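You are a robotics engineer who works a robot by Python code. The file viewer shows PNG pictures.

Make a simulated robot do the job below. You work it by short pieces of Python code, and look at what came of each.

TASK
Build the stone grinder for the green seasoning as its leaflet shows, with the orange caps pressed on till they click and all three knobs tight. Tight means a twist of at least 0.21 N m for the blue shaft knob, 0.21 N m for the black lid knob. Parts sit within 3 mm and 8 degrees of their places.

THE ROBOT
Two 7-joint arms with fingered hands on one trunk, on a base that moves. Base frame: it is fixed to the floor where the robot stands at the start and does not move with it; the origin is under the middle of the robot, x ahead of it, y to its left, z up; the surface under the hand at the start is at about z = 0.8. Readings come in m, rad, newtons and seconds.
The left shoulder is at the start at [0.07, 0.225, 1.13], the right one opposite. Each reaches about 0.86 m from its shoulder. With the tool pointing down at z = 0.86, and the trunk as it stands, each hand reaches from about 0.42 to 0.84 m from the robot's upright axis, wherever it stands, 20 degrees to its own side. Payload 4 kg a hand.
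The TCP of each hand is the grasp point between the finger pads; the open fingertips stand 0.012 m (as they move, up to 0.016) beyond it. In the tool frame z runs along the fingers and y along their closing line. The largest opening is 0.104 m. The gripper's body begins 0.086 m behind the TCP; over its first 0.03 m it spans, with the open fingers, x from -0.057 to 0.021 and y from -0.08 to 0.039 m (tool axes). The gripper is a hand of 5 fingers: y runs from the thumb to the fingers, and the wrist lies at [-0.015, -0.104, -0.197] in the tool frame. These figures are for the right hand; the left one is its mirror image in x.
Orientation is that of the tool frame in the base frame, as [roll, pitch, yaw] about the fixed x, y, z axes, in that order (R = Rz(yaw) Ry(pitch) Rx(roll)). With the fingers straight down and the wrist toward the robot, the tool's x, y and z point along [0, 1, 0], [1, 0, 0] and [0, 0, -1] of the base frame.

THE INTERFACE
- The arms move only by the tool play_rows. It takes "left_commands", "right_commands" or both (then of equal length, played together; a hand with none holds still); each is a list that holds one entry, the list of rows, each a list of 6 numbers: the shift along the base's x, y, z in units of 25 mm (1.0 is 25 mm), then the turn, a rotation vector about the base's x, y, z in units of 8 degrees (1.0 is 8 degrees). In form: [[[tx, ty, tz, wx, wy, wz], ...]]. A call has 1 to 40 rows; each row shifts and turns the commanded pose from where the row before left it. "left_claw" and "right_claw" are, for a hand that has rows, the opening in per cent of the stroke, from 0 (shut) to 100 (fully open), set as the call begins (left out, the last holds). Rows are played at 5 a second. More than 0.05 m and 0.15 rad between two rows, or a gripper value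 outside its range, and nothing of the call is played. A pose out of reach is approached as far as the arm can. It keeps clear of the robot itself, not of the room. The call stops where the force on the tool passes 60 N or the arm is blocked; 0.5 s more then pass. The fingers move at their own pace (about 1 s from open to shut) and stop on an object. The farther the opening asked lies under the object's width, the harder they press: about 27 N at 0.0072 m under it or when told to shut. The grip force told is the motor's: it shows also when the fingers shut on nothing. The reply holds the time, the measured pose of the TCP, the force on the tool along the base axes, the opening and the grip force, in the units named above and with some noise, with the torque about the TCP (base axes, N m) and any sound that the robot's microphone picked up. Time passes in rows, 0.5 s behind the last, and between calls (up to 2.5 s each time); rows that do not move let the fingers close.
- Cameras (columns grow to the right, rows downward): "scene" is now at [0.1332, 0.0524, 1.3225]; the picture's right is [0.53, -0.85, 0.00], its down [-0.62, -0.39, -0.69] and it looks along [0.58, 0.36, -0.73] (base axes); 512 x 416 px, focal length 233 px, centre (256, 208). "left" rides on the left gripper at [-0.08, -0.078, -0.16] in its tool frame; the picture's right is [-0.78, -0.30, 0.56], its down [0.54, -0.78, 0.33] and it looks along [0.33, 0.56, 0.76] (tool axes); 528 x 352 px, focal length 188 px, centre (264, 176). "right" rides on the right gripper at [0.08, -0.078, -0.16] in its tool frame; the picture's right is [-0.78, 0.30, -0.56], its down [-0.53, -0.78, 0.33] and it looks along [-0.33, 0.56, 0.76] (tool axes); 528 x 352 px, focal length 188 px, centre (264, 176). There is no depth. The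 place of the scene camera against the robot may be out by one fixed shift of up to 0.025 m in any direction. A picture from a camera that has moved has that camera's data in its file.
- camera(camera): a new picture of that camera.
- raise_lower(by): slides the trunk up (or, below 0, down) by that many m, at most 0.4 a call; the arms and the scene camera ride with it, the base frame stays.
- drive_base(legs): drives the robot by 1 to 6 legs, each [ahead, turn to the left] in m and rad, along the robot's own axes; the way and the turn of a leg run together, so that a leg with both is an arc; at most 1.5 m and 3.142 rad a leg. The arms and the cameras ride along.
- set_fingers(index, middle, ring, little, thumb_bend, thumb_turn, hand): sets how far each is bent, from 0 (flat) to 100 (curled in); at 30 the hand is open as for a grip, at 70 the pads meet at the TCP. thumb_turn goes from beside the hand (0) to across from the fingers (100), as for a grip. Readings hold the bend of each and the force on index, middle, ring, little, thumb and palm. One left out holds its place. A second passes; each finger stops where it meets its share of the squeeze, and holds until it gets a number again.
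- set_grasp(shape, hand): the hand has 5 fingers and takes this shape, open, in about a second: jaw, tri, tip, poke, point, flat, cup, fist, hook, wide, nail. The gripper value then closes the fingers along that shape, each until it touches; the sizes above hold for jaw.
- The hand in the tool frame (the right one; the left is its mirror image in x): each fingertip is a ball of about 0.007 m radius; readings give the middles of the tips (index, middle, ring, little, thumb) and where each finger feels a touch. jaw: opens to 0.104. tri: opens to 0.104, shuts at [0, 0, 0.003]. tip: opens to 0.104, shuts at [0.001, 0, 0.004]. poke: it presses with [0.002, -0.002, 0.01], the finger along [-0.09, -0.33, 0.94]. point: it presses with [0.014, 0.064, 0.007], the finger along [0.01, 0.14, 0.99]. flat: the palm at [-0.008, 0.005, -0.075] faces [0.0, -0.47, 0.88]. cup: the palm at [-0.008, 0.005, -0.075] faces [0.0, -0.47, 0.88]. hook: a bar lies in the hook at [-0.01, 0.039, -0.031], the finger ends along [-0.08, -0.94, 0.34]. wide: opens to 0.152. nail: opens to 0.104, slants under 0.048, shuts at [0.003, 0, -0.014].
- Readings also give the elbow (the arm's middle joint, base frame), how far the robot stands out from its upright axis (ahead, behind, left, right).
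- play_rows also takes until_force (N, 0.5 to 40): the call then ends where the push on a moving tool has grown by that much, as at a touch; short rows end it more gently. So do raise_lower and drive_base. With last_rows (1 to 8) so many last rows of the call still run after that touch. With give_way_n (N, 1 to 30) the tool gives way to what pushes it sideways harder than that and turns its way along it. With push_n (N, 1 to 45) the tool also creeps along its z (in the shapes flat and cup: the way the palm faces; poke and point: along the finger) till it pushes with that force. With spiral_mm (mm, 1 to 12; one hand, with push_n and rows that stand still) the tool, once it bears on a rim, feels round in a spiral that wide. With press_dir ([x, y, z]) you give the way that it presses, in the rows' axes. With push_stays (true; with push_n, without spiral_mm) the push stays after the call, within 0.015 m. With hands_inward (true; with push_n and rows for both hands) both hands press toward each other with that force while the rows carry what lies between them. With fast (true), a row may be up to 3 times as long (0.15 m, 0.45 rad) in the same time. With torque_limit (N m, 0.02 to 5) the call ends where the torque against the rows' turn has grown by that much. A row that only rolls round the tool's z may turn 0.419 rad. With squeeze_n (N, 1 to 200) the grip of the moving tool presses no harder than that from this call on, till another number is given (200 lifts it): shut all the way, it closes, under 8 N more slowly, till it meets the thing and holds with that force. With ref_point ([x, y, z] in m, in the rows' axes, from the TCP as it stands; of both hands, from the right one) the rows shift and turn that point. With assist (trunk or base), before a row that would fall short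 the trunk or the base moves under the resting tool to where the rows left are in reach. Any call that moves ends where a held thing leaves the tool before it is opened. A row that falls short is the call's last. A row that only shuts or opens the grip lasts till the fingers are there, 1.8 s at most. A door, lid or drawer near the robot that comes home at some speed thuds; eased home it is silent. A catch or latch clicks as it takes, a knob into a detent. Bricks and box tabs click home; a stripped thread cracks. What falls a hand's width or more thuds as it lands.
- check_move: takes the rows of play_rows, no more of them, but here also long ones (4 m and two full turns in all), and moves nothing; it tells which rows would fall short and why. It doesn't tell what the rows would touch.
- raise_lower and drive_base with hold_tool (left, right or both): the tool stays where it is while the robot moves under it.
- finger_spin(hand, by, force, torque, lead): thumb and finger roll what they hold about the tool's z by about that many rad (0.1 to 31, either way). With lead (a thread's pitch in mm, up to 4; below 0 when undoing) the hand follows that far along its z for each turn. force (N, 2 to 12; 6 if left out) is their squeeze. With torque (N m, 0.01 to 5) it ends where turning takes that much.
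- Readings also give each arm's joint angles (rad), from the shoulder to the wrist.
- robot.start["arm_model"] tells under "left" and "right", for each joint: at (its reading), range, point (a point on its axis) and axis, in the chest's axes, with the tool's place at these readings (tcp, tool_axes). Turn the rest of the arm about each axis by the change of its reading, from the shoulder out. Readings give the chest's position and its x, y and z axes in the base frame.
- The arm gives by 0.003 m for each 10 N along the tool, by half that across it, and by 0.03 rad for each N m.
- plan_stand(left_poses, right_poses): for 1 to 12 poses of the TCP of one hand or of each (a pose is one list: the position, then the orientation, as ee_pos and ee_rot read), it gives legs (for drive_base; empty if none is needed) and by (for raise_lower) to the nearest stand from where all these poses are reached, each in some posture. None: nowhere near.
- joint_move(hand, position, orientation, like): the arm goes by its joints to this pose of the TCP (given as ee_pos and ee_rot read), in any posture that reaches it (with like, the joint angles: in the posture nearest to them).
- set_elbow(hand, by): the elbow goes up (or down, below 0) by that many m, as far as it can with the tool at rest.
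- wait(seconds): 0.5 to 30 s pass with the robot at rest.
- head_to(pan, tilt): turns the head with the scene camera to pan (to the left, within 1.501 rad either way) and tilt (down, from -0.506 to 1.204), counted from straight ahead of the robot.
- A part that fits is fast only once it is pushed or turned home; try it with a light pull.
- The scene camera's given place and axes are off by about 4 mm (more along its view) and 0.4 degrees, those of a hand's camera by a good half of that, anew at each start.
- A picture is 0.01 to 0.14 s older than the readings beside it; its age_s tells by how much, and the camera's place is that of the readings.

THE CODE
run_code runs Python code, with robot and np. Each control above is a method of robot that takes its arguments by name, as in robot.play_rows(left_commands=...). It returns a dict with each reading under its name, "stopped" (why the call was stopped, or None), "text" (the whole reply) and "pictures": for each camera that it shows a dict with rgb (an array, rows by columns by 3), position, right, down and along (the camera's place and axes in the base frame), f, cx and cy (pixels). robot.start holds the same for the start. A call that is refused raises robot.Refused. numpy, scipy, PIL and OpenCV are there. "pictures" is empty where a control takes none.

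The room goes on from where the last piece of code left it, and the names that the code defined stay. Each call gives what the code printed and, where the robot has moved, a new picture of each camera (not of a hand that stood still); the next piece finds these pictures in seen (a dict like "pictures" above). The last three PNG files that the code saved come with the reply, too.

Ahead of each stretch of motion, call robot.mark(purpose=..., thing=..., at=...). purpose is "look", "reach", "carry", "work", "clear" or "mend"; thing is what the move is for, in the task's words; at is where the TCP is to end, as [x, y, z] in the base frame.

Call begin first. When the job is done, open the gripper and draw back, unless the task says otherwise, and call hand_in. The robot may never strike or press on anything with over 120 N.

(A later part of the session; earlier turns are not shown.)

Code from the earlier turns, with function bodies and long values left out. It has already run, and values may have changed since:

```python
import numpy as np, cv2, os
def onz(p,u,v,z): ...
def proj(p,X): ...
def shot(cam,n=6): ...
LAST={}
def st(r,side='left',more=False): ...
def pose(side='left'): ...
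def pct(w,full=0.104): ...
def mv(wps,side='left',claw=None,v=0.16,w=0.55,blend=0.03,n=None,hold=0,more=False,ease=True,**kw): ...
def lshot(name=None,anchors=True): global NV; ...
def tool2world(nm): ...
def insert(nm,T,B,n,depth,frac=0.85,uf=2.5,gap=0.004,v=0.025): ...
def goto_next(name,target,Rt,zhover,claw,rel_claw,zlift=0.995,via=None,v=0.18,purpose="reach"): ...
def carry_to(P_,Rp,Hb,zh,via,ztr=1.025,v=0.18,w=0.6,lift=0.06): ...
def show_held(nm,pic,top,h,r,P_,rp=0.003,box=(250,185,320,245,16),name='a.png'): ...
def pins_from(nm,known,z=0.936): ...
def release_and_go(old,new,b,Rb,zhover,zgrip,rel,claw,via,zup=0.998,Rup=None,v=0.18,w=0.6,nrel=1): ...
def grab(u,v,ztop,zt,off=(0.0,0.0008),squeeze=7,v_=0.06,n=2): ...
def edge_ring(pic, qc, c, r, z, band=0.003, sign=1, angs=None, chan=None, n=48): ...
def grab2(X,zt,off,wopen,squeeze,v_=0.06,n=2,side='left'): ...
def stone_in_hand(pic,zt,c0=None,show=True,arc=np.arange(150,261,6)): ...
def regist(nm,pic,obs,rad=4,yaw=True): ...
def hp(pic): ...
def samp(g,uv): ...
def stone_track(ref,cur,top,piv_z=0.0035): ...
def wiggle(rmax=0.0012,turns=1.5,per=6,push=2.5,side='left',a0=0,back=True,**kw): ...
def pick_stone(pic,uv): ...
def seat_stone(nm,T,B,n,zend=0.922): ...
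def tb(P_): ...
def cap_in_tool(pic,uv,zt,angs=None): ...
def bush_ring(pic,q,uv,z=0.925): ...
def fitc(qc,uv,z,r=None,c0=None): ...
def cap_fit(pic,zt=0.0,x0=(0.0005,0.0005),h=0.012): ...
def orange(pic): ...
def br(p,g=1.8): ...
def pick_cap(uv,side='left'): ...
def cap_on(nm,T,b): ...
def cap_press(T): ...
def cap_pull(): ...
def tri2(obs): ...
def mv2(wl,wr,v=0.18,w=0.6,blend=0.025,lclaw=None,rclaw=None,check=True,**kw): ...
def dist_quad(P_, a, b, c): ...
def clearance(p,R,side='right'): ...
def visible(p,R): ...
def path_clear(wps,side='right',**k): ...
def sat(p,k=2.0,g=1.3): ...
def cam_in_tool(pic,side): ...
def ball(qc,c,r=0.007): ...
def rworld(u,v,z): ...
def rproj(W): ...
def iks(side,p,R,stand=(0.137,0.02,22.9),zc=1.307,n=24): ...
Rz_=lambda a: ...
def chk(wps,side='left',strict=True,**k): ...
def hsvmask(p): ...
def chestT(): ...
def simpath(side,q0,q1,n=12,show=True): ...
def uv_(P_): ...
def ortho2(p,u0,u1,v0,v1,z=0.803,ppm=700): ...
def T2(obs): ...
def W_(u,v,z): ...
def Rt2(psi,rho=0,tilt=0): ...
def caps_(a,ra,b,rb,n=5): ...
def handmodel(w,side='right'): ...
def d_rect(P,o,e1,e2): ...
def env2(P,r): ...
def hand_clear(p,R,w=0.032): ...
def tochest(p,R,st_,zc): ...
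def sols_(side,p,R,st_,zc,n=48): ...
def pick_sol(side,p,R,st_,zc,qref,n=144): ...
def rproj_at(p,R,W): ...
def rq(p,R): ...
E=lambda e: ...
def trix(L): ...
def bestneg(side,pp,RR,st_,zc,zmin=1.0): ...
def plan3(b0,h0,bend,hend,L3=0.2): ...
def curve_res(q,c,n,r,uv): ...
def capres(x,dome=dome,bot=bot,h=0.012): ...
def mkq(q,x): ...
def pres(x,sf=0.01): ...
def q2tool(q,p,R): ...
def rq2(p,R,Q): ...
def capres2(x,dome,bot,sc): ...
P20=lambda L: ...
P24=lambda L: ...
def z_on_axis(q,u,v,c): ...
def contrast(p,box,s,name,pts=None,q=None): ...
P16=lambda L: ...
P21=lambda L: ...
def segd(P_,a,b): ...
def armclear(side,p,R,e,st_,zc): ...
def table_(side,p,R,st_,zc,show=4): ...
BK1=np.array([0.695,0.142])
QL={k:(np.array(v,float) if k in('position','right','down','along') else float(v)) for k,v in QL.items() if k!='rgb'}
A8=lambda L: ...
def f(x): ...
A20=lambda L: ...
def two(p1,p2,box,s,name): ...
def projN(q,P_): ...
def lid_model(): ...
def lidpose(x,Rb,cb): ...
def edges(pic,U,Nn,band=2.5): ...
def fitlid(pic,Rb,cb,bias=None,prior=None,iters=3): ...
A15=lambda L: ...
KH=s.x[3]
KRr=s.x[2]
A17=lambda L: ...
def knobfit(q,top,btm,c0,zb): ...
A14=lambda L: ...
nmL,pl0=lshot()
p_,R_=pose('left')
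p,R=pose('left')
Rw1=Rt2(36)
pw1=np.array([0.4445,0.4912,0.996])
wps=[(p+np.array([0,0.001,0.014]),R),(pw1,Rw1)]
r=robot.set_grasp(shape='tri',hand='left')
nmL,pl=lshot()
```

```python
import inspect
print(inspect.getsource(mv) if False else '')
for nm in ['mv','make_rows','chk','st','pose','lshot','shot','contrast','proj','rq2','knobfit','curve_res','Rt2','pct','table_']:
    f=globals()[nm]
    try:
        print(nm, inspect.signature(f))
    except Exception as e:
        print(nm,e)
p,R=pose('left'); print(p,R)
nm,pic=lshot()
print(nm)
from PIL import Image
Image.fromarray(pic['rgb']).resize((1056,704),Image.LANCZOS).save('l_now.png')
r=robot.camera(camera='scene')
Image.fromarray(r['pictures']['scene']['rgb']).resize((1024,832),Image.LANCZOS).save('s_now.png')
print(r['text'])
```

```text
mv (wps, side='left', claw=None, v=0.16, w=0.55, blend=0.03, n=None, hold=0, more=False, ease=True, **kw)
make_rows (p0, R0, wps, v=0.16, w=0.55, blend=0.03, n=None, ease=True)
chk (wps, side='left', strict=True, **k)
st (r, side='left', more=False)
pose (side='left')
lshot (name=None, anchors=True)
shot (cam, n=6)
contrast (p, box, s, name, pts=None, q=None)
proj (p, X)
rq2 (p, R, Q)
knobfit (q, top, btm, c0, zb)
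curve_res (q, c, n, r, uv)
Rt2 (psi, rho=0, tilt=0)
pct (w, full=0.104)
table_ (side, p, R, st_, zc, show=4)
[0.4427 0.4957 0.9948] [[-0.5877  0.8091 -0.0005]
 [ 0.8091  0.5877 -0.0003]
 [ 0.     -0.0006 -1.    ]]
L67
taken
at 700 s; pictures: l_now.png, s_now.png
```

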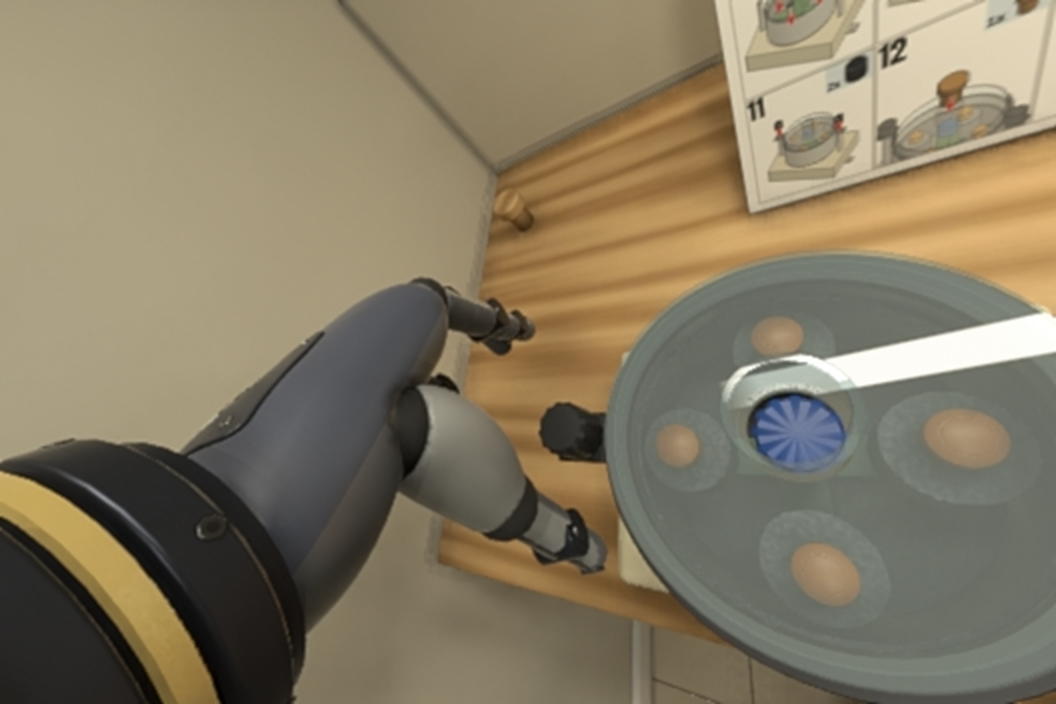

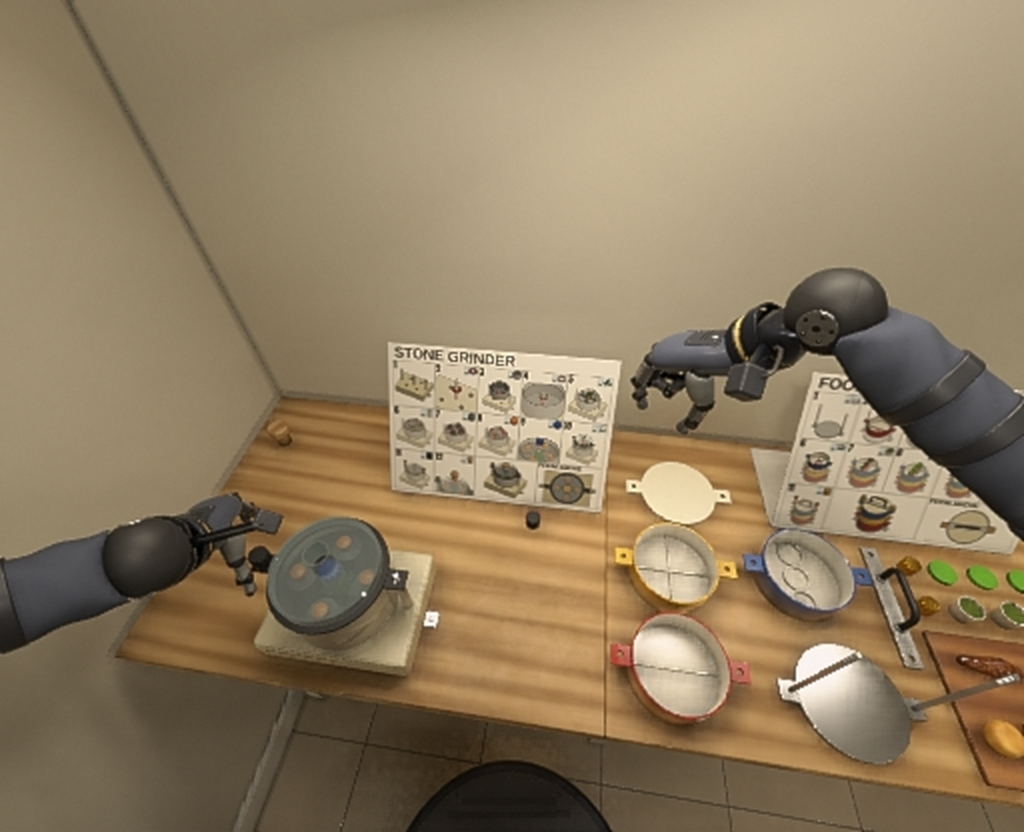

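```python
print(pic.keys())
print([k for k in LAST] if isinstance(LAST,dict) else type(LAST))
l=LAST['left'] if 'left' in LAST else None
print(l if not isinstance(l,dict) else {k:v for k,v in l.items() if k not in('pictures','text')})
q=rq2(p,R,QL)
print(q.keys() if isinstance(q,dict) else q)
for z in (0.970,0.972,0.974,0.976):
    print(z, onz(q,(280.3,213.7),z) if True else None)
contrast(pic,(250,185,330,245),10,'c1.png')
```

```text
dict_keys(['position', 'right', 'down', 'along', 'f', 'cx', 'cy', 'age_s', 'rgb', 't'])
['stopped', 'text', 't', 'left_ee_pos', 'left_ee_rot', 'left_force', 'left_ft_torque', 'left_grip_width', 'left_gripper_force', 'left_shape', 'left_bend', 'left_finger forces', 'left_fingertips', 'left_joint angles', 'left_elbow', 'right_ee_pos', 'right_ee_rot', 'right_force', 'right_ft_torque', 'right_grip_width', 'right_gripper_force', 'right_shape', 'right_bend', 'right_finger forces', 'right_fingertips', 'right_joint angles', 'right_elbow', 'trunk travel left (down, up)', 'robot x, y, heading', 'stands out', 'chest position', 'chest axes', 'head pan, tilt', 'pictures', "left joints allow a turn about the tool's z of", 'left_touch', 'stopped in row 4 (left hand)', 'left_mean force', 'right_mean force', 'stopped in row 21 (left hand)', 'stopped in row 6 (left hand)', 'stopped in row 8 (left hand)', 'stopped in row 19 (left hand)', 'taken', 'stopped in row 9 (left hand)', 'the left tool went since the first touch', 'stopped in row 2 (left hand)', 'stopped in row 10 (left hand)', 'stopped in row 13 (left hand)', 'stopped in row 3 (left hand)', 'heard', 'stopped in row 12 (left hand)', "right joints allow a turn about the tool's z of", 'right_touch', 'right hand out of reach, approached as far as the arm can', 'stopped in row 4 (right hand)', 'the right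 tool went since the first touch', 'stopped in row 2 (right hand)', 'stopped in row 5 (right hand)', 'stopped in row 7 (right hand)', 'fingers rolled', 'strokes', 'stopped in row 8 (right hand)', 'stopped in row 7 (left hand)', 'stopped in row 22 (left hand)']
None
dict_keys(['f', 'cx', 'cy', 'position', 'right', 'down', 'along'])
Traceback (most recent call last):
  File "code260", line 9, in <module>
    print(z, onz(q,(280.3,213.7),z) if True else None)
             ~~~^^^^^^^^^^^^^^^^^^^
TypeError: onz() missing 1 required positional argument: 'z'
at 700 s; pictures: none, as the robot has not moved
```

```python
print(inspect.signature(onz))
for z in (0.970,0.972,0.974,0.976):
    print(z, onz(q,280.3,213.7,z))
contrast(pic,(250,185,330,245),10,'c1.png')
for k in ['left_fingertips','left_bend','left_joint angles',"left joints allow a turn about the tool's z of",'left_force','left_ft_torque']:
    print(k,LAST[k])
```

```text
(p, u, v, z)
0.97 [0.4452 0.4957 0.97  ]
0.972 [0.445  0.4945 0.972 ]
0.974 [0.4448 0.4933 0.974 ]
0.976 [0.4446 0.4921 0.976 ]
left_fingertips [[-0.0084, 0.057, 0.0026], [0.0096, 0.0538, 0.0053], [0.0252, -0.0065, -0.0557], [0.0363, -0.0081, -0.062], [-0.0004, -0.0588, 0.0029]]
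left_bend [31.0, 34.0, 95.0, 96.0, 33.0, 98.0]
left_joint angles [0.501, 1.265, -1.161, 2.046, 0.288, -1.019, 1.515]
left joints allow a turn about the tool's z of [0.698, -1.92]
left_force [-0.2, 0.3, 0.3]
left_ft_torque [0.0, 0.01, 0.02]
at 700 s; pictures: c1.png
```

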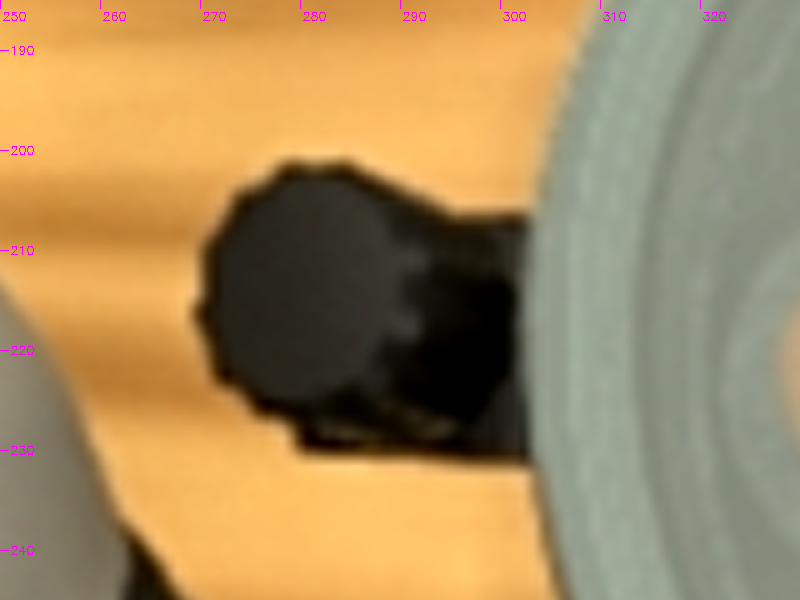

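```python
robot.mark(purpose='reach',thing='black lid knob (left post)',at=[0.4445,0.4917,0.971])
pK=np.array([0.4445,0.4917,0.971]); RK=Rt2(34)
print(RK)
wps=[(np.array([0.4445,0.4917,0.990]),RK),(pK,RK)]
print(chk(wps,'left'))
r=mv(wps,'left',claw=pct(0.044),v=0.02,until_force=4,more=True)
nm,pic=lshot()
contrast(pic,(220,140,340,270),7,'c1.png')
```

```text
[[-0.5592  0.829   0.    ]
 [ 0.829   0.5592  0.    ]
 [ 0.      0.     -1.    ]]
1 rows; every row is in reach
[[0.07200000000000095, -0.15999999999999792, -0.9520000000000017, 0.0024345076792944152, -0.003477262294132712, -0.249177386364819]]
t 702.2 stop None pos [0.4448, 0.4909, 0.9714] rot [3.14, -0.002, 2.165] F [-0.1, -0.5, 1.2] T [-0.02, 0.0, -0.01] w 0.0437 gf 0.0 ff [0.1, 0.0, 0.0, 0.0, 0.1, 0.1]
    left joints allow a turn about the tool's z of : [0.698, -2.094]
   q [0.473, 1.223, -1.175, 1.991, 0.237, -0.974, 1.511] elbow [0.102, 0.5744, 1.3116] chest [0.1228, 0.0287, 1.4217] 
   bend [53.0, 54.0, 95.0, 96.0, 53.0, 100.0] tips [[-0.009, 0.029, 0.004], [0.0098, 0.0285, 0.0037], [0.0246, -0.0072, -0.0544], [0.0357, -0.0076, -0.0612], [0.0002, -0.0293, 0.003]]
   err mm [ 0.3 -0.8  0.4] deg [ 0.15 -0.01  0.05]
at 702 s; pictures: scene, left, c1.png
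```

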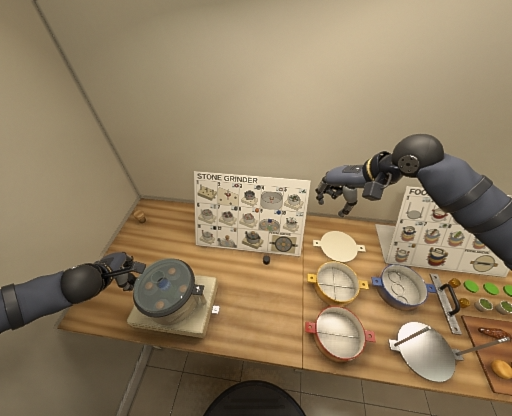

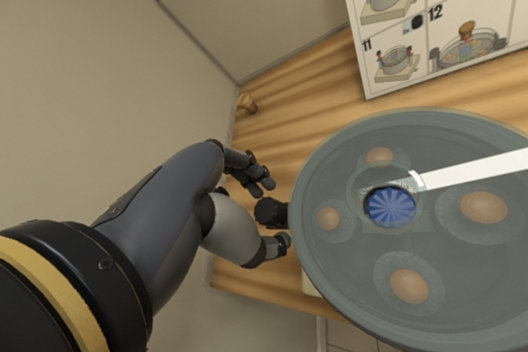

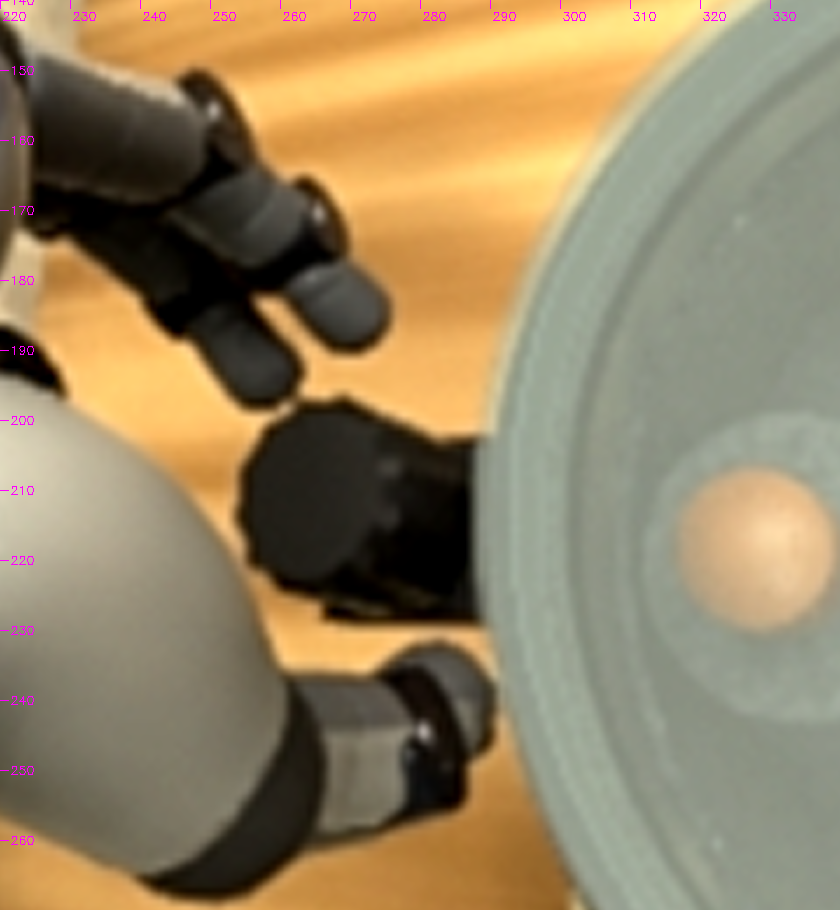

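```python
p2,R2=pose('left'); q2=rq2(p2,R2,QL)
for z in (0.970,0.972,0.974,0.976,0.978):
    print(z, onz(q,280.3,213.7,z), onz(q2,265.3,210.8,z))
tips=np.array(LAST['left_fingertips'])
for t in tips[[0,1,4]]:
    print(proj(q2,p2+R2@t))
```

```text
0.97 [0.4452 0.4957 0.97  ] [0.4457 0.4948 0.97  ]
0.972 [0.445  0.4945 0.972 ] [0.4454 0.4933 0.972 ]
0.974 [0.4448 0.4933 0.974 ] [0.4452 0.4919 0.974 ]
0.976 [0.4446 0.4921 0.976 ] [0.445  0.4905 0.976 ]
0.978 [0.4445 0.4909 0.978 ] [0.4447 0.489  0.978 ]
[267.7915 184.8097]
[254.5676 193.9036]
[278.8848 240.6424]
at 702 s; pictures: none, as the robot has not moved
```

```python
robot.mark(purpose='work',thing='black lid knob (left post): tighten',at=[0.445,0.4915,0.971])
r=robot.play_rows(left_commands=[[[0.008,0.016,0,0,0,0]]+[[0,0,0,0,0,0]]*5],left_claw=0,squeeze_n=26)
st(r,'left',True)
print(r.get('left_mean force'), r.get('left_touch'))
```

```text
t 704.6 stop None pos [0.4452, 0.4914, 0.9713] rot [-3.141, 0.0, 2.169] F [0.0, 1.2, 0.5] T [0.02, 0.0, 0.02] w 0.018 gf 18.1 ff [8.5, 10.8, 0.0, 0.0, 16.4, 0.0]
    left_mean force : [0.46, 0.81, 0.07]
    left_touch : [[-0.0066, 0.0115, 0.004], [0.0062, 0.013, 0.004], None, None, [-0.0001, -0.0137, 0.0031]]
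    right_mean force : [0.21, 0.31, -0.01]
    left joints allow a turn about the tool's z of : [0.698, -2.094]
   q [0.473, 1.223, -1.175, 1.99, 0.236, -0.974, 1.513] elbow [0.102, 0.5744, 1.3116] chest [0.1229, 0.029, 1.4217] 
   bend [64.0, 62.0, 100.0, 100.0, 62.0, 100.0] tips [[-0.0084, 0.0156, 0.0046], [0.0085, 0.0166, 0.0034], [0.0252, -0.0065, -0.0651], [0.0357, -0.0061, -0.0705], [0.0006, -0.018, 0.0026]]
[0.46, 0.81, 0.07] [[-0.0066, 0.0115, 0.004], [0.0062, 0.013, 0.004], None, None, [-0.0001, -0.0137, 0.0031]]
at 705 s; pictures: scene, left
```

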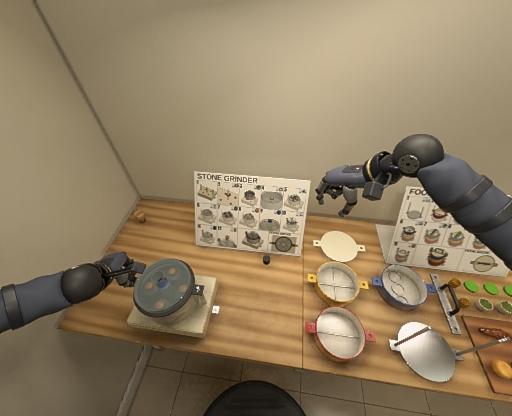

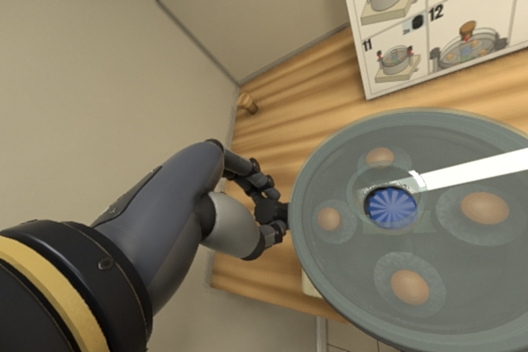

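```python
r=robot.play_rows(left_commands=[[[0,0,0,0,0,-0.25]]*13],torque_limit=0.27)
st(r,'left',True)
print(r['text'])
p3,R3=pose('left'); print(np.degrees(np.arctan2(R3[1,1],R3[0,1])))
```

```text
t 708.2 stop None pos [0.4448, 0.491, 0.9709] rot [-3.138, -0.009, 1.725] F [-0.6, -0.2, 0.1] T [0.02, -0.01, 0.26] w 0.0171 gf 26.0 ff [8.6, 16.6, 0.0, 0.1, 26.7, 0.1]
    left_touch : [[-0.007, 0.0098, 0.0037], [0.0074, 0.0119, 0.0043], None, None, [-0.0026, -0.0137, 0.002]]
    left joints allow a turn about the tool's z of : [0.175, -2.443]
   q [0.536, 1.309, -1.25, 1.922, 0.396, -0.581, 1.058] elbow [0.0927, 0.5839, 1.3359] chest [0.1225, 0.0287, 1.4217] 
   bend [66.0, 64.0, 100.0, 100.0, 62.0, 99.0] tips [[-0.0083, 0.0136, 0.0032], [0.0082, 0.0159, 0.0043], [0.0246, -0.0041, -0.0659], [0.0367, -0.0057, -0.0705], [-0.0035, -0.0174, 0.0029]]
t: 708.2
left_ee_pos: [0.4448, 0.491, 0.9709]
left_ee_rot: [-3.138, -0.009, 1.725]
left_force: [-0.6, -0.2, 0.1]
left_ft_torque: [0.02, -0.01, 0.26]
left_grip_width: 0.0171
left_gripper_force: 26.0
left_shape: tri
left_bend: [66.0, 64.0, 100.0, 100.0, 62.0, 99.0]
left_finger forces: [8.6, 16.6, 0.0, 0.1, 26.7, 0.1]
left_fingertips: [[-0.0083, 0.0136, 0.0032], [0.0082, 0.0159, 0.0043], [0.0246, -0.0041, -0.0659], [0.0367, -0.0057, -0.0705], [-0.0035, -0.0174, 0.0029]]
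left_touch: [[-0.007, 0.0098, 0.0037], [0.0074, 0.0119, 0.0043], -, -, [-0.0026, -0.0137, 0.002]]
left_joint angles: [0.536, 1.309, -1.25, 1.922, 0.396, -0.581, 1.058]
left_elbow: [0.0927, 0.5839, 1.3359]
right_ee_pos: [0.6877, -0.0144, 1.1745]
right_ee_rot: [-3.137, 0.001, 2.646]
right_force: [-0.2, 0.8, 0.1]
right_ft_torque: [0.0, 0.03, 0.02]
right_grip_width: 0.0424
right_gripper_force: 0.0
right_shape: tip
right_bend: [53.0, 93.0, 95.0, 96.0, 52.0, 100.0]
right_finger forces: [0.1, 0.0, 0.1, 0.0, 0.0, 0.0]
right_fingertips: [[-0.0007, 0.0288, 0.0041], [-0.0092, -0.0041, -0.0461], [-0.0255, -0.0074, -0.0554], [-0.0374, -0.0075, -0.0613], [-0.0005, -0.0295, 0.0032]]
right_joint angles: [0.817, 0.894, -0.74, 1.897, 1.22, -1.239, -0.04]
right_elbow: [0.4831, -0.3565, 1.2838]
left joints allow a turn about the tool's z of: [0.175, -2.443]
trunk travel left (down, up): [-0.919, 0.021]
robot x, y, heading: [0.1267, 0.0285, 0.284]
stands out: [0.591, 0.27, 0.609, 0.555]
chest position: [0.1225, 0.0287, 1.4217]
chest axes: [[0.9597, 0.281, 0.0], [-0.281, 0.9597, 0.0], [0.0, 0.0, 1.0]]
head pan, tilt: [0.002, 0.85]
8.837072238018465
at 708 s; pictures: scene, left
```

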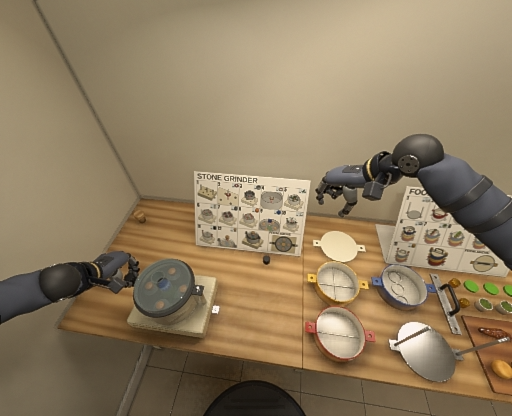

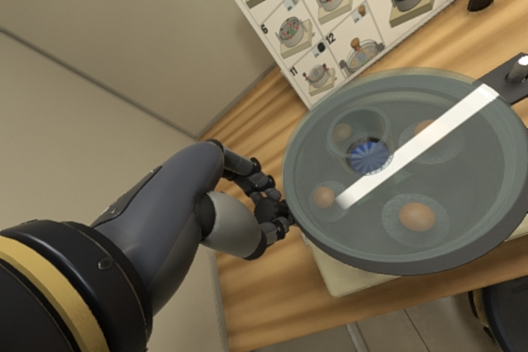

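```python
r=robot.play_rows(left_commands=[[[0,0,0,0,0,-0.18]]*4],torque_limit=0.05)
st(r,'left',True)
print(r['stopped'], r.get('heard'))
p3,R3=pose('left'); print(np.degrees(np.arctan2(R3[1,1],R3[0,1])))
```

```text
t 709.4 stop None pos [0.4453, 0.4909, 0.9704] rot [-3.14, -0.004, 1.622] F [-3.3, -2.6, -0.7] T [0.03, -0.05, 0.27] w 0.0171 gf 25.9 ff [7.8, 16.5, 0.1, 0.0, 29.2, 0.0]
    left_touch : [[-0.0062, 0.0098, 0.0032], [0.0069, 0.0123, 0.0045], None, None, [-0.0025, -0.0134, 0.0018]]
    left joints allow a turn about the tool's z of : [0.175, -2.618]
   q [0.574, 1.321, -1.288, 1.895, 0.496, -0.49, 0.897] elbow [0.0931, 0.5827, 1.343] chest [0.1223, 0.0284, 1.4217] 
   bend [66.0, 64.0, 100.0, 100.0, 61.0, 100.0] tips [[-0.0083, 0.0136, 0.0032], [0.0082, 0.0159, 0.0043], [0.0246, -0.0041, -0.0659], [0.0367, -0.0057, -0.0705], [-0.0049, -0.0175, 0.0027]]
None None
2.9341193788704754
at 709 s; pictures: scene, left
```

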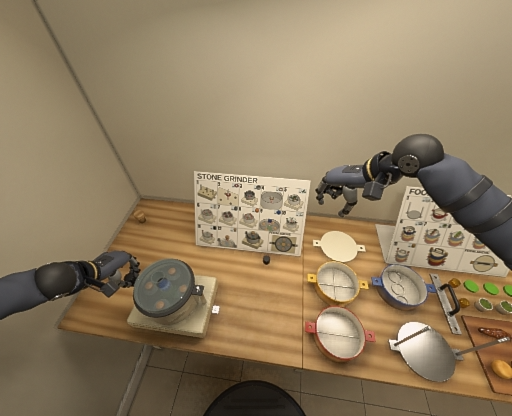

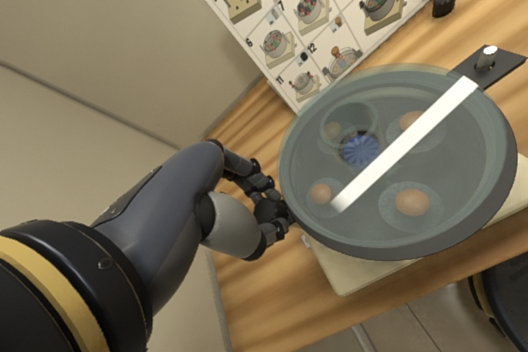

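```python
Ts=[];Fs=[]
for i in range(2):
    r=robot.wait(seconds=0.5); Ts.append(r['left_ft_torque']); Fs.append(r['left_mean force'])
st(r,'left',True)
print(Ts,Fs)
# plan the next pick meanwhile
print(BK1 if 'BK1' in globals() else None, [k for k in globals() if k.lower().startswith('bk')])
for psi in (-12,-5,5):
    w=[(np.array([0.445,0.491,1.05]),Rt2(5)),(np.array([0.56,0.30,1.05]),Rt2(0)),(np.array([0.675,0.15,0.93]),Rt2(psi)),(np.array([0.695,0.142,0.862]),Rt2(psi)),(np.array([0.695,0.142,0.819]),Rt2(psi))]
    print(psi); chk(w,'left')
```

```text
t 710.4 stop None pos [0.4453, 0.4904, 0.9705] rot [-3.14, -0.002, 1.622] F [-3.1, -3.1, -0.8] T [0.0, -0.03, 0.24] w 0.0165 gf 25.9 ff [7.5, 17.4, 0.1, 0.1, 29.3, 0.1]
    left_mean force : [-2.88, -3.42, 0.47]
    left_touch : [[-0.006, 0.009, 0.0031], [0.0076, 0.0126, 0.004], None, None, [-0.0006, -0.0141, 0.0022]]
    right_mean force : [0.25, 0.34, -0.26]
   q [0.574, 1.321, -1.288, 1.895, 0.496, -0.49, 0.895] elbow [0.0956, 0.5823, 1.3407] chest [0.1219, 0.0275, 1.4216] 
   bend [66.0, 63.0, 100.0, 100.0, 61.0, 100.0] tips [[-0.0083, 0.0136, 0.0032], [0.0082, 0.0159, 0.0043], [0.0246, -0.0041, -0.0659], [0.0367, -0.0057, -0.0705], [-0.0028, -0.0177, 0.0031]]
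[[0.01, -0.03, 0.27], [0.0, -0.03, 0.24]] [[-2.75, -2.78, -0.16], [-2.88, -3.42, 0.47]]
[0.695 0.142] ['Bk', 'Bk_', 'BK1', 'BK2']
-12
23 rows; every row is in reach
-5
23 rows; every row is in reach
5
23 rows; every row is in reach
at 710 s; pictures: scene
```

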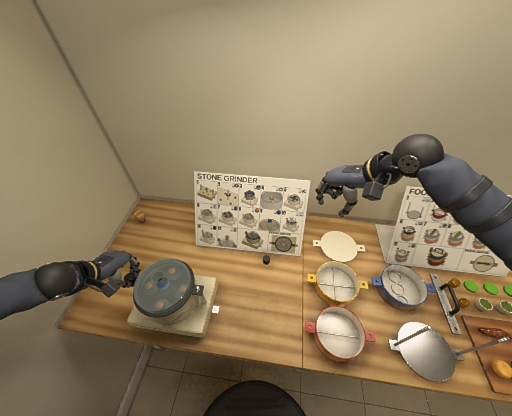

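```python
ps=shot('scene',6)
print(type(ps), ps.keys() if isinstance(ps,dict) else len(ps))
contrast(ps,(185,160,325,275),7,'c1.png')
contrast(ps,(195,285,240,335),16,'c2.png')
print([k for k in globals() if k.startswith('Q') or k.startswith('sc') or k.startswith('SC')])
```

```text
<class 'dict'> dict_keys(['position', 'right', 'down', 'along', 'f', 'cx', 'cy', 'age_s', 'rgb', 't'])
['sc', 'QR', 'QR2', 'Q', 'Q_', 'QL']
at 710 s; pictures: c1.png, c2.png
```

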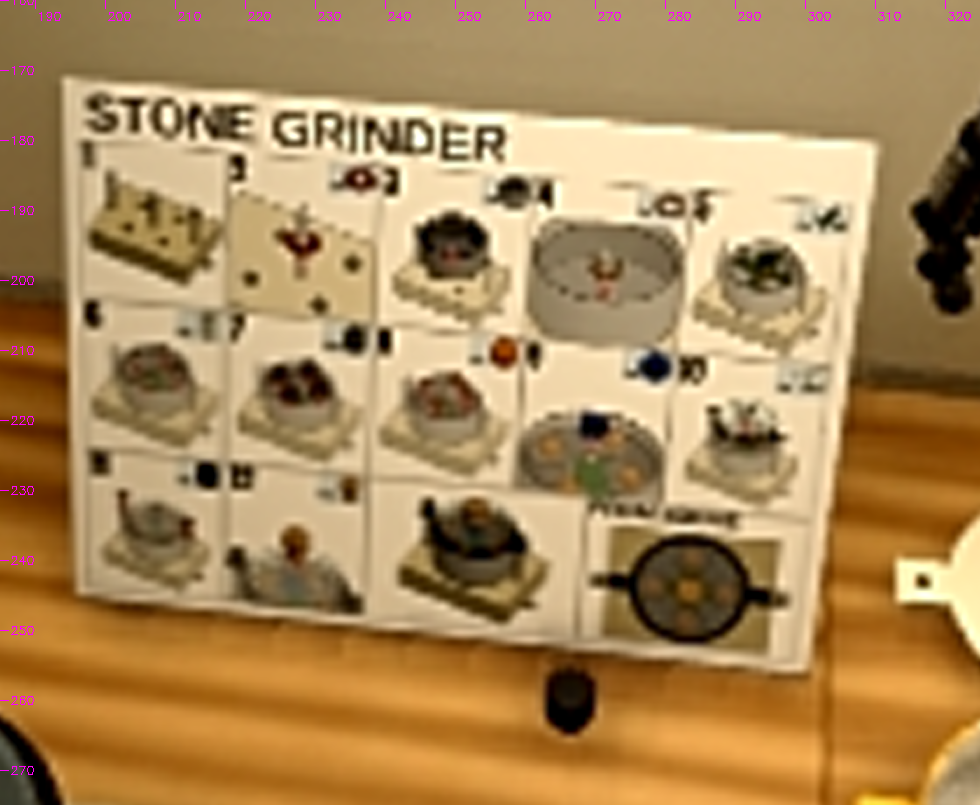

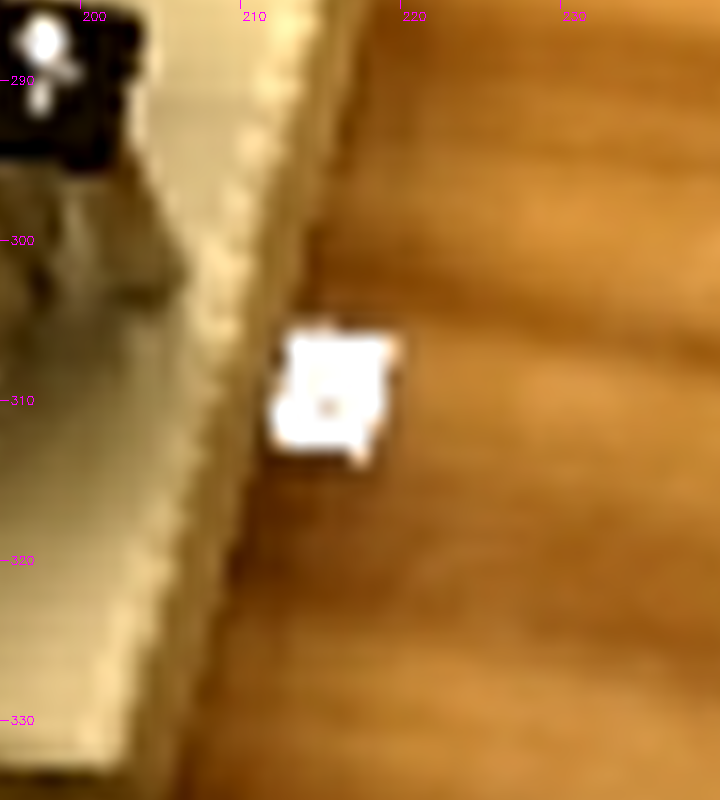

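```python
bl=onz(ps,196,245,0.80); br=onz(ps,300.7,256,0.80); bk=onz(ps,266.3,262,0.80)
print(bl,br,np.linalg.norm(bl-br),uv_(bl),uv_(br),uv_(onz(ps,266.3,258.5,0.823)),uv_(np.array([0.695,0.142,0.8])))
for z in (0.92,0.95,0.98,1.0):
    a=onz(ps,193.8,170.7,z); b=onz(ps,310.3,180.3,z); print(z,np.linalg.norm(a-b),uv_(a),uv_(b))
for psi in (-20,-10,0):
    w=[(np.array([0.445,0.491,1.04]),Rt2(5)),(np.array([0.56,0.30,1.045]),Rt2(0)),(np.array([0.675,0.15,0.93]),Rt2(psi)),(np.array([0.695,0.142,0.862]),Rt2(psi)),(np.array([0.695,0.142,0.819]),Rt2(psi))]
    print(psi); table_('left',np.array([0.695,0.142,0.819]),Rt2(psi),(0.127,0.029,np.degrees(0.284)),1.422)
for psi in (-25,-10,8,25,40):
    print('postR',psi); table_('left',np.array([0.4727,0.2887,0.971]),Rt2(psi),(0.127,0.029,np.degrees(0.284)),1.422)
```

```text
[0.6862 0.4481 0.8   ] [0.7561 0.0314 0.8   ] 0.4224327571708795 [0.743 0.346] [ 0.753 -0.077] [0.71  0.055] [0.708 0.041]
0.92 0.5294867418344903 [1.057 0.433] [ 1.067 -0.096]
0.95 0.5064988948662781 [1.023 0.416] [ 1.032 -0.091]
0.98 0.4835110478980656 [0.989 0.398] [ 0.998 -0.085]
1.0 0.4681858165859242 [0.966 0.386] [ 0.975 -0.082]
-20
-10
0
postR -25
postR -10
postR 8
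postR 25
postR 40
at 710 s; pictures: none, as the robot has not moved
```

```python
for psi in (-20,-10,0,15):
    print(psi, table_('left',np.array([0.695,0.142,0.819]),Rt2(psi),(0.127,0.029,np.degrees(0.284)),1.422))
for psi in (-25,-10,8,25,40):
    print('postR',psi, table_('left',np.array([0.4727,0.2887,0.971]),Rt2(psi),(0.127,0.029,np.degrees(0.284)),1.422))
for psi in (-25,-10,8,25):
    w=[(np.array([0.445,0.491,1.04]),Rt2(5)),(np.array([0.56,0.30,1.045]),Rt2(0)),(np.array([0.675,0.15,0.93]),Rt2(-10)),(np.array([0.695,0.142,0.819]),Rt2(-10)),(np.array([0.66,0.16,1.0]),Rt2(-10)),(np.array([0.4727,0.2887,1.03]),Rt2(psi)),(np.array([0.4727,0.2887,0.971]),Rt2(psi))]
    chk(w,'left',v=0.25)
```

```text
-20 [(0.35, [0.79, -0.06, -1.48, 0.56, 0.78, -0.37, 0.29], 1.19, np.float64(0.08), np.float64(0.39)), (0.35, [0.83, -0.06, -1.61, 0.56, 0.84, -0.34, 0.37], 1.2, np.float64(0.08), np.float64(0.39)), (0.34, [0.76, -0.06, -1.36, 0.56, 0.73, -0.39, 0.22], 1.19, np.float64(0.08), np.float64(0.39)), (0.34, [0.86, -0.06, -1.73, 0.56, 0.89, -0.31, 0.45], 1.21, np.float64(0.08), np.float64(0.39))]
-10 [(0.34, [0.78, -0.06, -1.48, 0.61, 0.46, -0.45, 0.74], 1.19, np.float64(0.08), np.float64(0.39)), (0.34, [0.81, -0.06, -1.61, 0.61, 0.5, -0.43, 0.83], 1.2, np.float64(0.08), np.float64(0.39)), (0.34, [0.85, -0.06, -1.73, 0.61, 0.55, -0.41, 0.91], 1.2, np.float64(0.09), np.float64(0.39)), (0.33, [0.74, -0.07, -1.36, 0.61, 0.4, -0.47, 0.66], 1.18, np.float64(0.08), np.float64(0.4))]
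0 [(0.32, [0.8, -0.09, -1.6, 0.61, 0.33, -0.54, 1.11], 1.19, np.float64(0.09), np.float64(0.4)), (0.31, [0.73, -0.09, -1.36, 0.61, 0.21, -0.57, 0.97], 1.18, np.float64(0.09), np.float64(0.41)), (0.31, [0.76, -0.09, -1.48, 0.61, 0.27, -0.56, 1.04], 1.19, np.float64(0.09), np.float64(0.4)), (0.31, [0.84, -0.09, -1.72, 0.61, 0.39, -0.53, 1.19], 1.2, np.float64(0.09), np.float64(0.4))]
15 [(0.24, [0.75, -0.16, -1.47, 0.54, 0.14, -0.7, 1.34], 1.19, np.float64(0.11), np.float64(0.43)), (0.24, [0.79, -0.16, -1.59, 0.54, 0.22, -0.7, 1.4], 1.19, np.float64(0.11), np.float64(0.43)), (0.24, [0.82, -0.17, -1.71, 0.54, 0.31, -0.69, 1.45], 1.2, np.float64(0.11), np.float64(0.43)), (0.23, [0.72, -0.17, -1.34, 0.54, 0.06, -0.71, 1.29], 1.18, np.float64(0.11), np.float64(0.43))]
postR -25 [(0.47, [-0.17, 0.12, -0.06, 2.05, 0.48, -1.33, -0.6], 1.1, np.float64(0.14), np.float64(0.35)), (0.47, [-0.16, 0.23, -0.13, 2.05, 0.51, -1.28, -0.5], 1.1, np.float64(0.14), np.float64(0.32)), (0.47, [-0.14, 0.33, -0.21, 2.05, 0.54, -1.22, -0.39], 1.11, np.float64(0.14), np.float64(0.29)), (0.47, [-0.11, 0.44, -0.29, 2.05, 0.57, -1.16, -0.29], 1.12, np.float64(0.14), np.float64(0.26))]
postR -10 [(0.42, [-0.22, 0.09, -0.1, 2.09, 0.27, -1.25, -0.32], 1.1, np.float64(0.14), np.float64(0.37)), (0.42, [-0.2, 0.2, -0.18, 2.09, 0.29, -1.22, -0.2], 1.1, np.float64(0.14), np.float64(0.33)), (0.42, [-0.18, 0.31, -0.25, 2.09, 0.31, -1.18, -0.08], 1.11, np.float64(0.14), np.float64(0.3)), (0.42, [-0.14, 0.42, -0.34, 2.09, 0.32, -1.15, 0.04], 1.12, np.float64(0.14), np.float64(0.26))]
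postR 8 [(0.39, [-0.25, 0.06, -0.18, 2.12, -0.02, -1.22, 0.05], 1.1, np.float64(0.15), np.float64(0.38)), (0.39, [-0.23, 0.17, -0.25, 2.12, -0.01, -1.22, 0.18], 1.1, np.float64(0.15), np.float64(0.35)), (0.39, [-0.2, 0.27, -0.33, 2.12, 0.01, -1.22, 0.3], 1.11, np.float64(0.15), np.float64(0.31)), (0.39, [-0.15, 0.38, -0.41, 2.12, 0.02, -1.22, 0.43], 1.11, np.float64(0.15), np.float64(0.28))]
postR 25 [(0.4, [-0.25, 0.02, -0.26, 2.11, -0.3, -1.27, 0.4], 1.1, np.float64(0.16), np.float64(0.39)), (0.4, [-0.22, 0.13, -0.34, 2.11, -0.27, -1.3, 0.52], 1.1, np.float64(0.16), np.float64(0.36)), (0.4, [-0.18, 0.23, -0.41, 2.11, -0.24, -1.33, 0.63], 1.1, np.float64(0.16), np.float64(0.33)), (0.4, [-0.13, 0.33, -0.5, 2.11, -0.21, -1.35, 0.75], 1.11, np.float64(0.16), np.float64(0.29))]
postR 40 [(0.43, [-0.19, 0.08, -0.4, 2.08, -0.46, -1.42, 0.79], 1.1, np.float64(0.16), np.float64(0.37)), (0.43, [-0.14, 0.18, -0.48, 2.08, -0.41, -1.47, 0.89], 1.1, np.float64(0.16), np.float64(0.34)), (0.43, [-0.09, 0.28, -0.56, 2.08, -0.36, -1.51, 1.0], 1.1, np.float64(0.16), np.float64(0.31)), (0.43, [-0.02, 0.37, -0.66, 2.08, -0.31, -1.55, 1.11], 1.11, np.float64(0.16), np.float64(0.28))]
25 rows; every row is in reach
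25 rows; every row is in reach
25 rows; every row is in reach
25 rows; every row is in reach
at 710 s; pictures: scene
```

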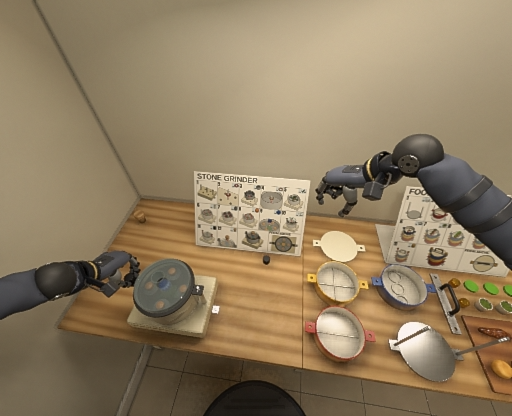

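```python
robot.mark(purpose='clear',thing='black lid knob (left post)',at=[0.452,0.475,1.04])
rows=[[0,0,0,0,0,0]]*2+[[0,0,0.25,0,0,0],[0,0,0.6,0,0,0],[0.03,-0.05,0.8,0,0,0],[0.1,-0.2,0.7,0,0,0],[0.15,-0.35,0.45,0,0,0]]
r=robot.play_rows(left_commands=[rows],left_claw=pct(0.05)); st(r,'left',True)
robot.mark(purpose='reach',thing='second black lid knob',at=[0.695,0.142,0.819])
r=robot.set_grasp(shape='tip',hand='left'); st(r,'left')
RB=Rt2(-8)
w=[(np.array([0.57,0.30,1.045]),Rt2(-2)),(np.array([0.675,0.16,0.95]),RB),(np.array([0.694,0.143,0.862]),RB)]
chk(w,'left',v=0.2,blend=0.05)
r=mv(w,'left',claw=pct(0.042),v=0.2,blend=0.05,more=True)
nm,pic=lshot()
pB,RBm=pose('left'); qB=rq2(pB,RBm,QL)
c=proj(qB,np.array([0.695,0.142,0.812])); print(c)
contrast(pic,(int(c[0])-35,int(c[1])-30,int(c[0])+35,int(c[1])+30),12,'c1.png')
```

```text
t 713.6 stop None pos [0.4517, 0.4764, 1.0408] rot [-3.14, -0.003, 1.612] F [0.8, 0.1, -0.3] T [0.03, 0.02, -0.01] w 0.0499 gf 0.1 ff [0.0, 0.1, 0.1, 0.1, 0.1, 0.0]
    left joints allow a turn about the tool's z of : [0.175, -2.269]
   q [0.682, 1.407, -1.241, 2.066, 0.679, -0.634, 0.798] elbow [0.0839, 0.5879, 1.3709] chest [0.1232, 0.0283, 1.4208] 
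   bend [51.0, 51.0, 95.0, 96.0, 51.0, 100.0] tips [[-0.0091, 0.0319, 0.0041], [0.0084, 0.0325, 0.0037], [0.0255, -0.0075, -0.0551], [0.0363, -0.0083, -0.0625], [0.0, -0.0329, 0.0041]]
t 714.5 stop None pos [0.4519, 0.4769, 1.0404] rot [-3.14, -0.002, 1.612] F [-0.4, 0.8, -0.2] T [0.03, 0.01, 0.01] w 0.093 gf 0.0 ff [0.1, 0.0, 0.0, 0.0, 0.0, 0.0]
15 rows; every row is in reach
t 718.0 stop None pos [0.6939, 0.1421, 0.8622] rot [-3.14, 0.003, 1.436] F [-0.4, 0.3, 0.3] T [0.01, 0.02, -0.01] w 0.0405 gf 0.2 ff [0.0, 0.0, 0.1, 0.0, 0.0, 0.0]
    left joints allow a turn about the tool's z of : [0.349, -0.698]
   q [0.778, 0.042, -1.384, 0.881, 0.37, -0.654, 0.789] elbow [0.3545, 0.3208, 1.1858] chest [0.1233, 0.0281, 1.4211] 
   bend [53.0, 93.0, 95.0, 96.0, 55.0, 100.0] tips [[-0.0003, 0.0276, 0.0045], [0.009, -0.004, -0.0469], [0.0255, -0.0075, -0.0551], [0.0363, -0.0083, -0.0625], [0.0001, -0.0292, 0.0027]]
   err mm [-0.1 -0.9  0.2] deg [-0.16  0.11  0.28]
[289.8998 218.7259]
at 718 s; pictures: scene, left, c1.png
```

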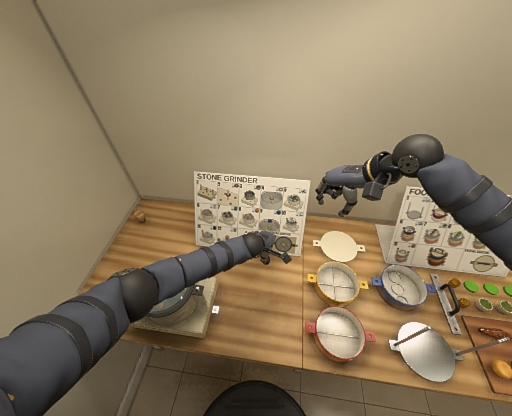

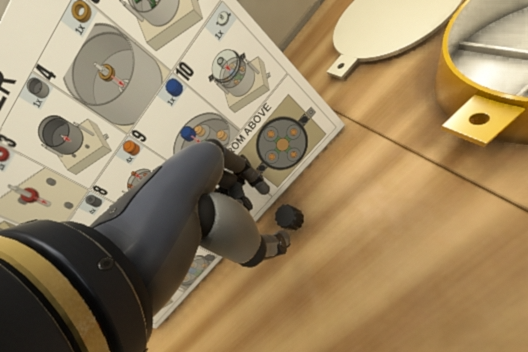

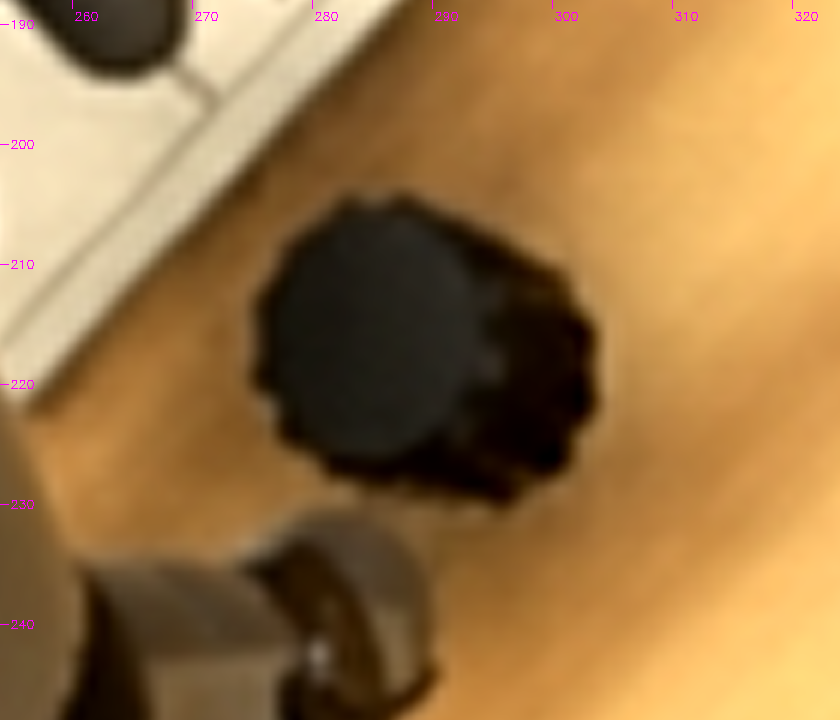

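```python
top=np.array([(288,204.3),(283,204.5),(279,207.7),(275.8,212.5),(274.9,219),(277,224),(281.5,227.5)])
btm=np.array([(301,211),(303.7,215.5),(304,221),(301.5,227),(296,230)])
res=knobfit(qB,top,btm,np.array([0.695,0.142]),0.80)
print(res)
from scipy.optimize import least_squares
def f(x):
    return np.r_[np.ravel(curve_res(qB,np.array([x[0],x[1],0.80+KH]),np.array([0,0,1.]),KRr,top)),np.ravel(curve_res(qB,np.array([x[0],x[1],0.80]),np.array([0,0,1.]),KRr,btm))]
s=least_squares(f,[0.695,0.142]); print(s.x,np.round(s.fun,4))
print(uv_(onz(qB,257,222,0.80)),uv_(onz(qB,288,188,0.80)),uv_(np.r_[s.x,0.8]))
```

```text
knob [0.6964 0.1415 0.6968 0.1419] [-0.1  0.1 -0.3 -0.1  0.2  0.  -0.3 -0.2 -0.  -0.   0.2 -0.3 -0.1 -0.1]
(array([0.6964, 0.1415, 0.8229]), array([0.6968, 0.1419, 0.8   ]))
[0.6966 0.1417] [-0.1369  0.04   -0.5093 -0.2792  0.0215 -0.1494 -0.3133 -0.3221 -0.22   -0.2176  0.0491 -0.3857]
[0.745 0.085] [0.747 0.02 ] [0.71  0.041]
at 718 s; pictures: none, as the robot has not moved
```

```python
pG=np.array([0.6966,0.1420,0.819])
w=[(np.array([0.6966,0.1420,0.845]),RB),(pG,RB)]
r=mv(w,'left',v=0.06,blend=0.01,until_force=4,more=True)
p_,R_=pose('left')
print('off',(p_-pG)*1000)
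if r['stopped'] is None and np.linalg.norm((p_-pG)[:2])<0.002:
    d=(np.array([0.6966,0.1417,0.819])-p_)/0.025*0.7
    r=robot.play_rows(left_commands=[[[d[0],d[1],0,0,0,0]]+[[0,0,0,0,0,0]]*3],left_claw=0,squeeze_n=9); st(r,'left',True)
    pGm,RGm=pose('left')
    nm,pic=lshot()
    contrast(pic,(235,180,305,240),12,'c1.png')
```

```text
t 720.3 stop None pos [0.6969, 0.1415, 0.8193] rot [-3.141, 0.0, 1.424] F [-0.4, 0.5, 0.0] T [0.02, -0.03, -0.01] w 0.0405 gf 0.1 ff [0.0, 0.0, 0.1, 0.0, 0.1, 0.0]
    left joints allow a turn about the tool's z of : [0.175, -0.349]
   q [0.756, -0.091, -1.388, 0.56, 0.41, -0.459, 0.705] elbow [0.3565, 0.2809, 1.185] chest [0.1232, 0.0282, 1.4211] 
   bend [53.0, 93.0, 95.0, 96.0, 55.0, 100.0] tips [[-0.0003, 0.0276, 0.0045], [0.009, -0.004, -0.0469], [0.0255, -0.0075, -0.0551], [0.0363, -0.0083, -0.0625], [0.0001, -0.0292, 0.0027]]
   err mm [ 0.3 -0.5  0.3] deg [ 0.    0.03 -0.41]
off [ 0.3 -0.5  0.3]
t 722.2 stop None pos [0.6972, 0.1415, 0.8195] rot [-3.141, -0.001, 1.424] F [-0.2, -0.9, -1.0] T [-0.01, 0.0, 0.02] w 0.0243 gf 4.1 ff [2.9, 0.1, 0.1, 0.1, 3.3, 0.0]
    left_mean force : [-0.13, -0.15, 0.09]
    left_touch : [[0.0011, 0.0151, 0.004], None, None, None, [0.0002, -0.012, 0.0026]]
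    right_mean force : [0.22, 0.03, -0.34]
    left joints allow a turn about the tool's z of : [0.175, -0.349]
   q [0.756, -0.091, -1.388, 0.562, 0.41, -0.461, 0.705] elbow [0.3565, 0.2809, 1.185] chest [0.1233, 0.0283, 1.4211] 
   bend [60.0, 99.0, 100.0, 100.0, 62.0, 100.0] tips [[-0.0002, 0.0197, 0.0039], [0.0078, -0.0034, -0.0555], [0.0249, -0.0059, -0.0624], [0.0361, -0.0074, -0.0679], [-0.0003, -0.0184, 0.0023]]
at 722 s; pictures: scene, left, c1.png
```

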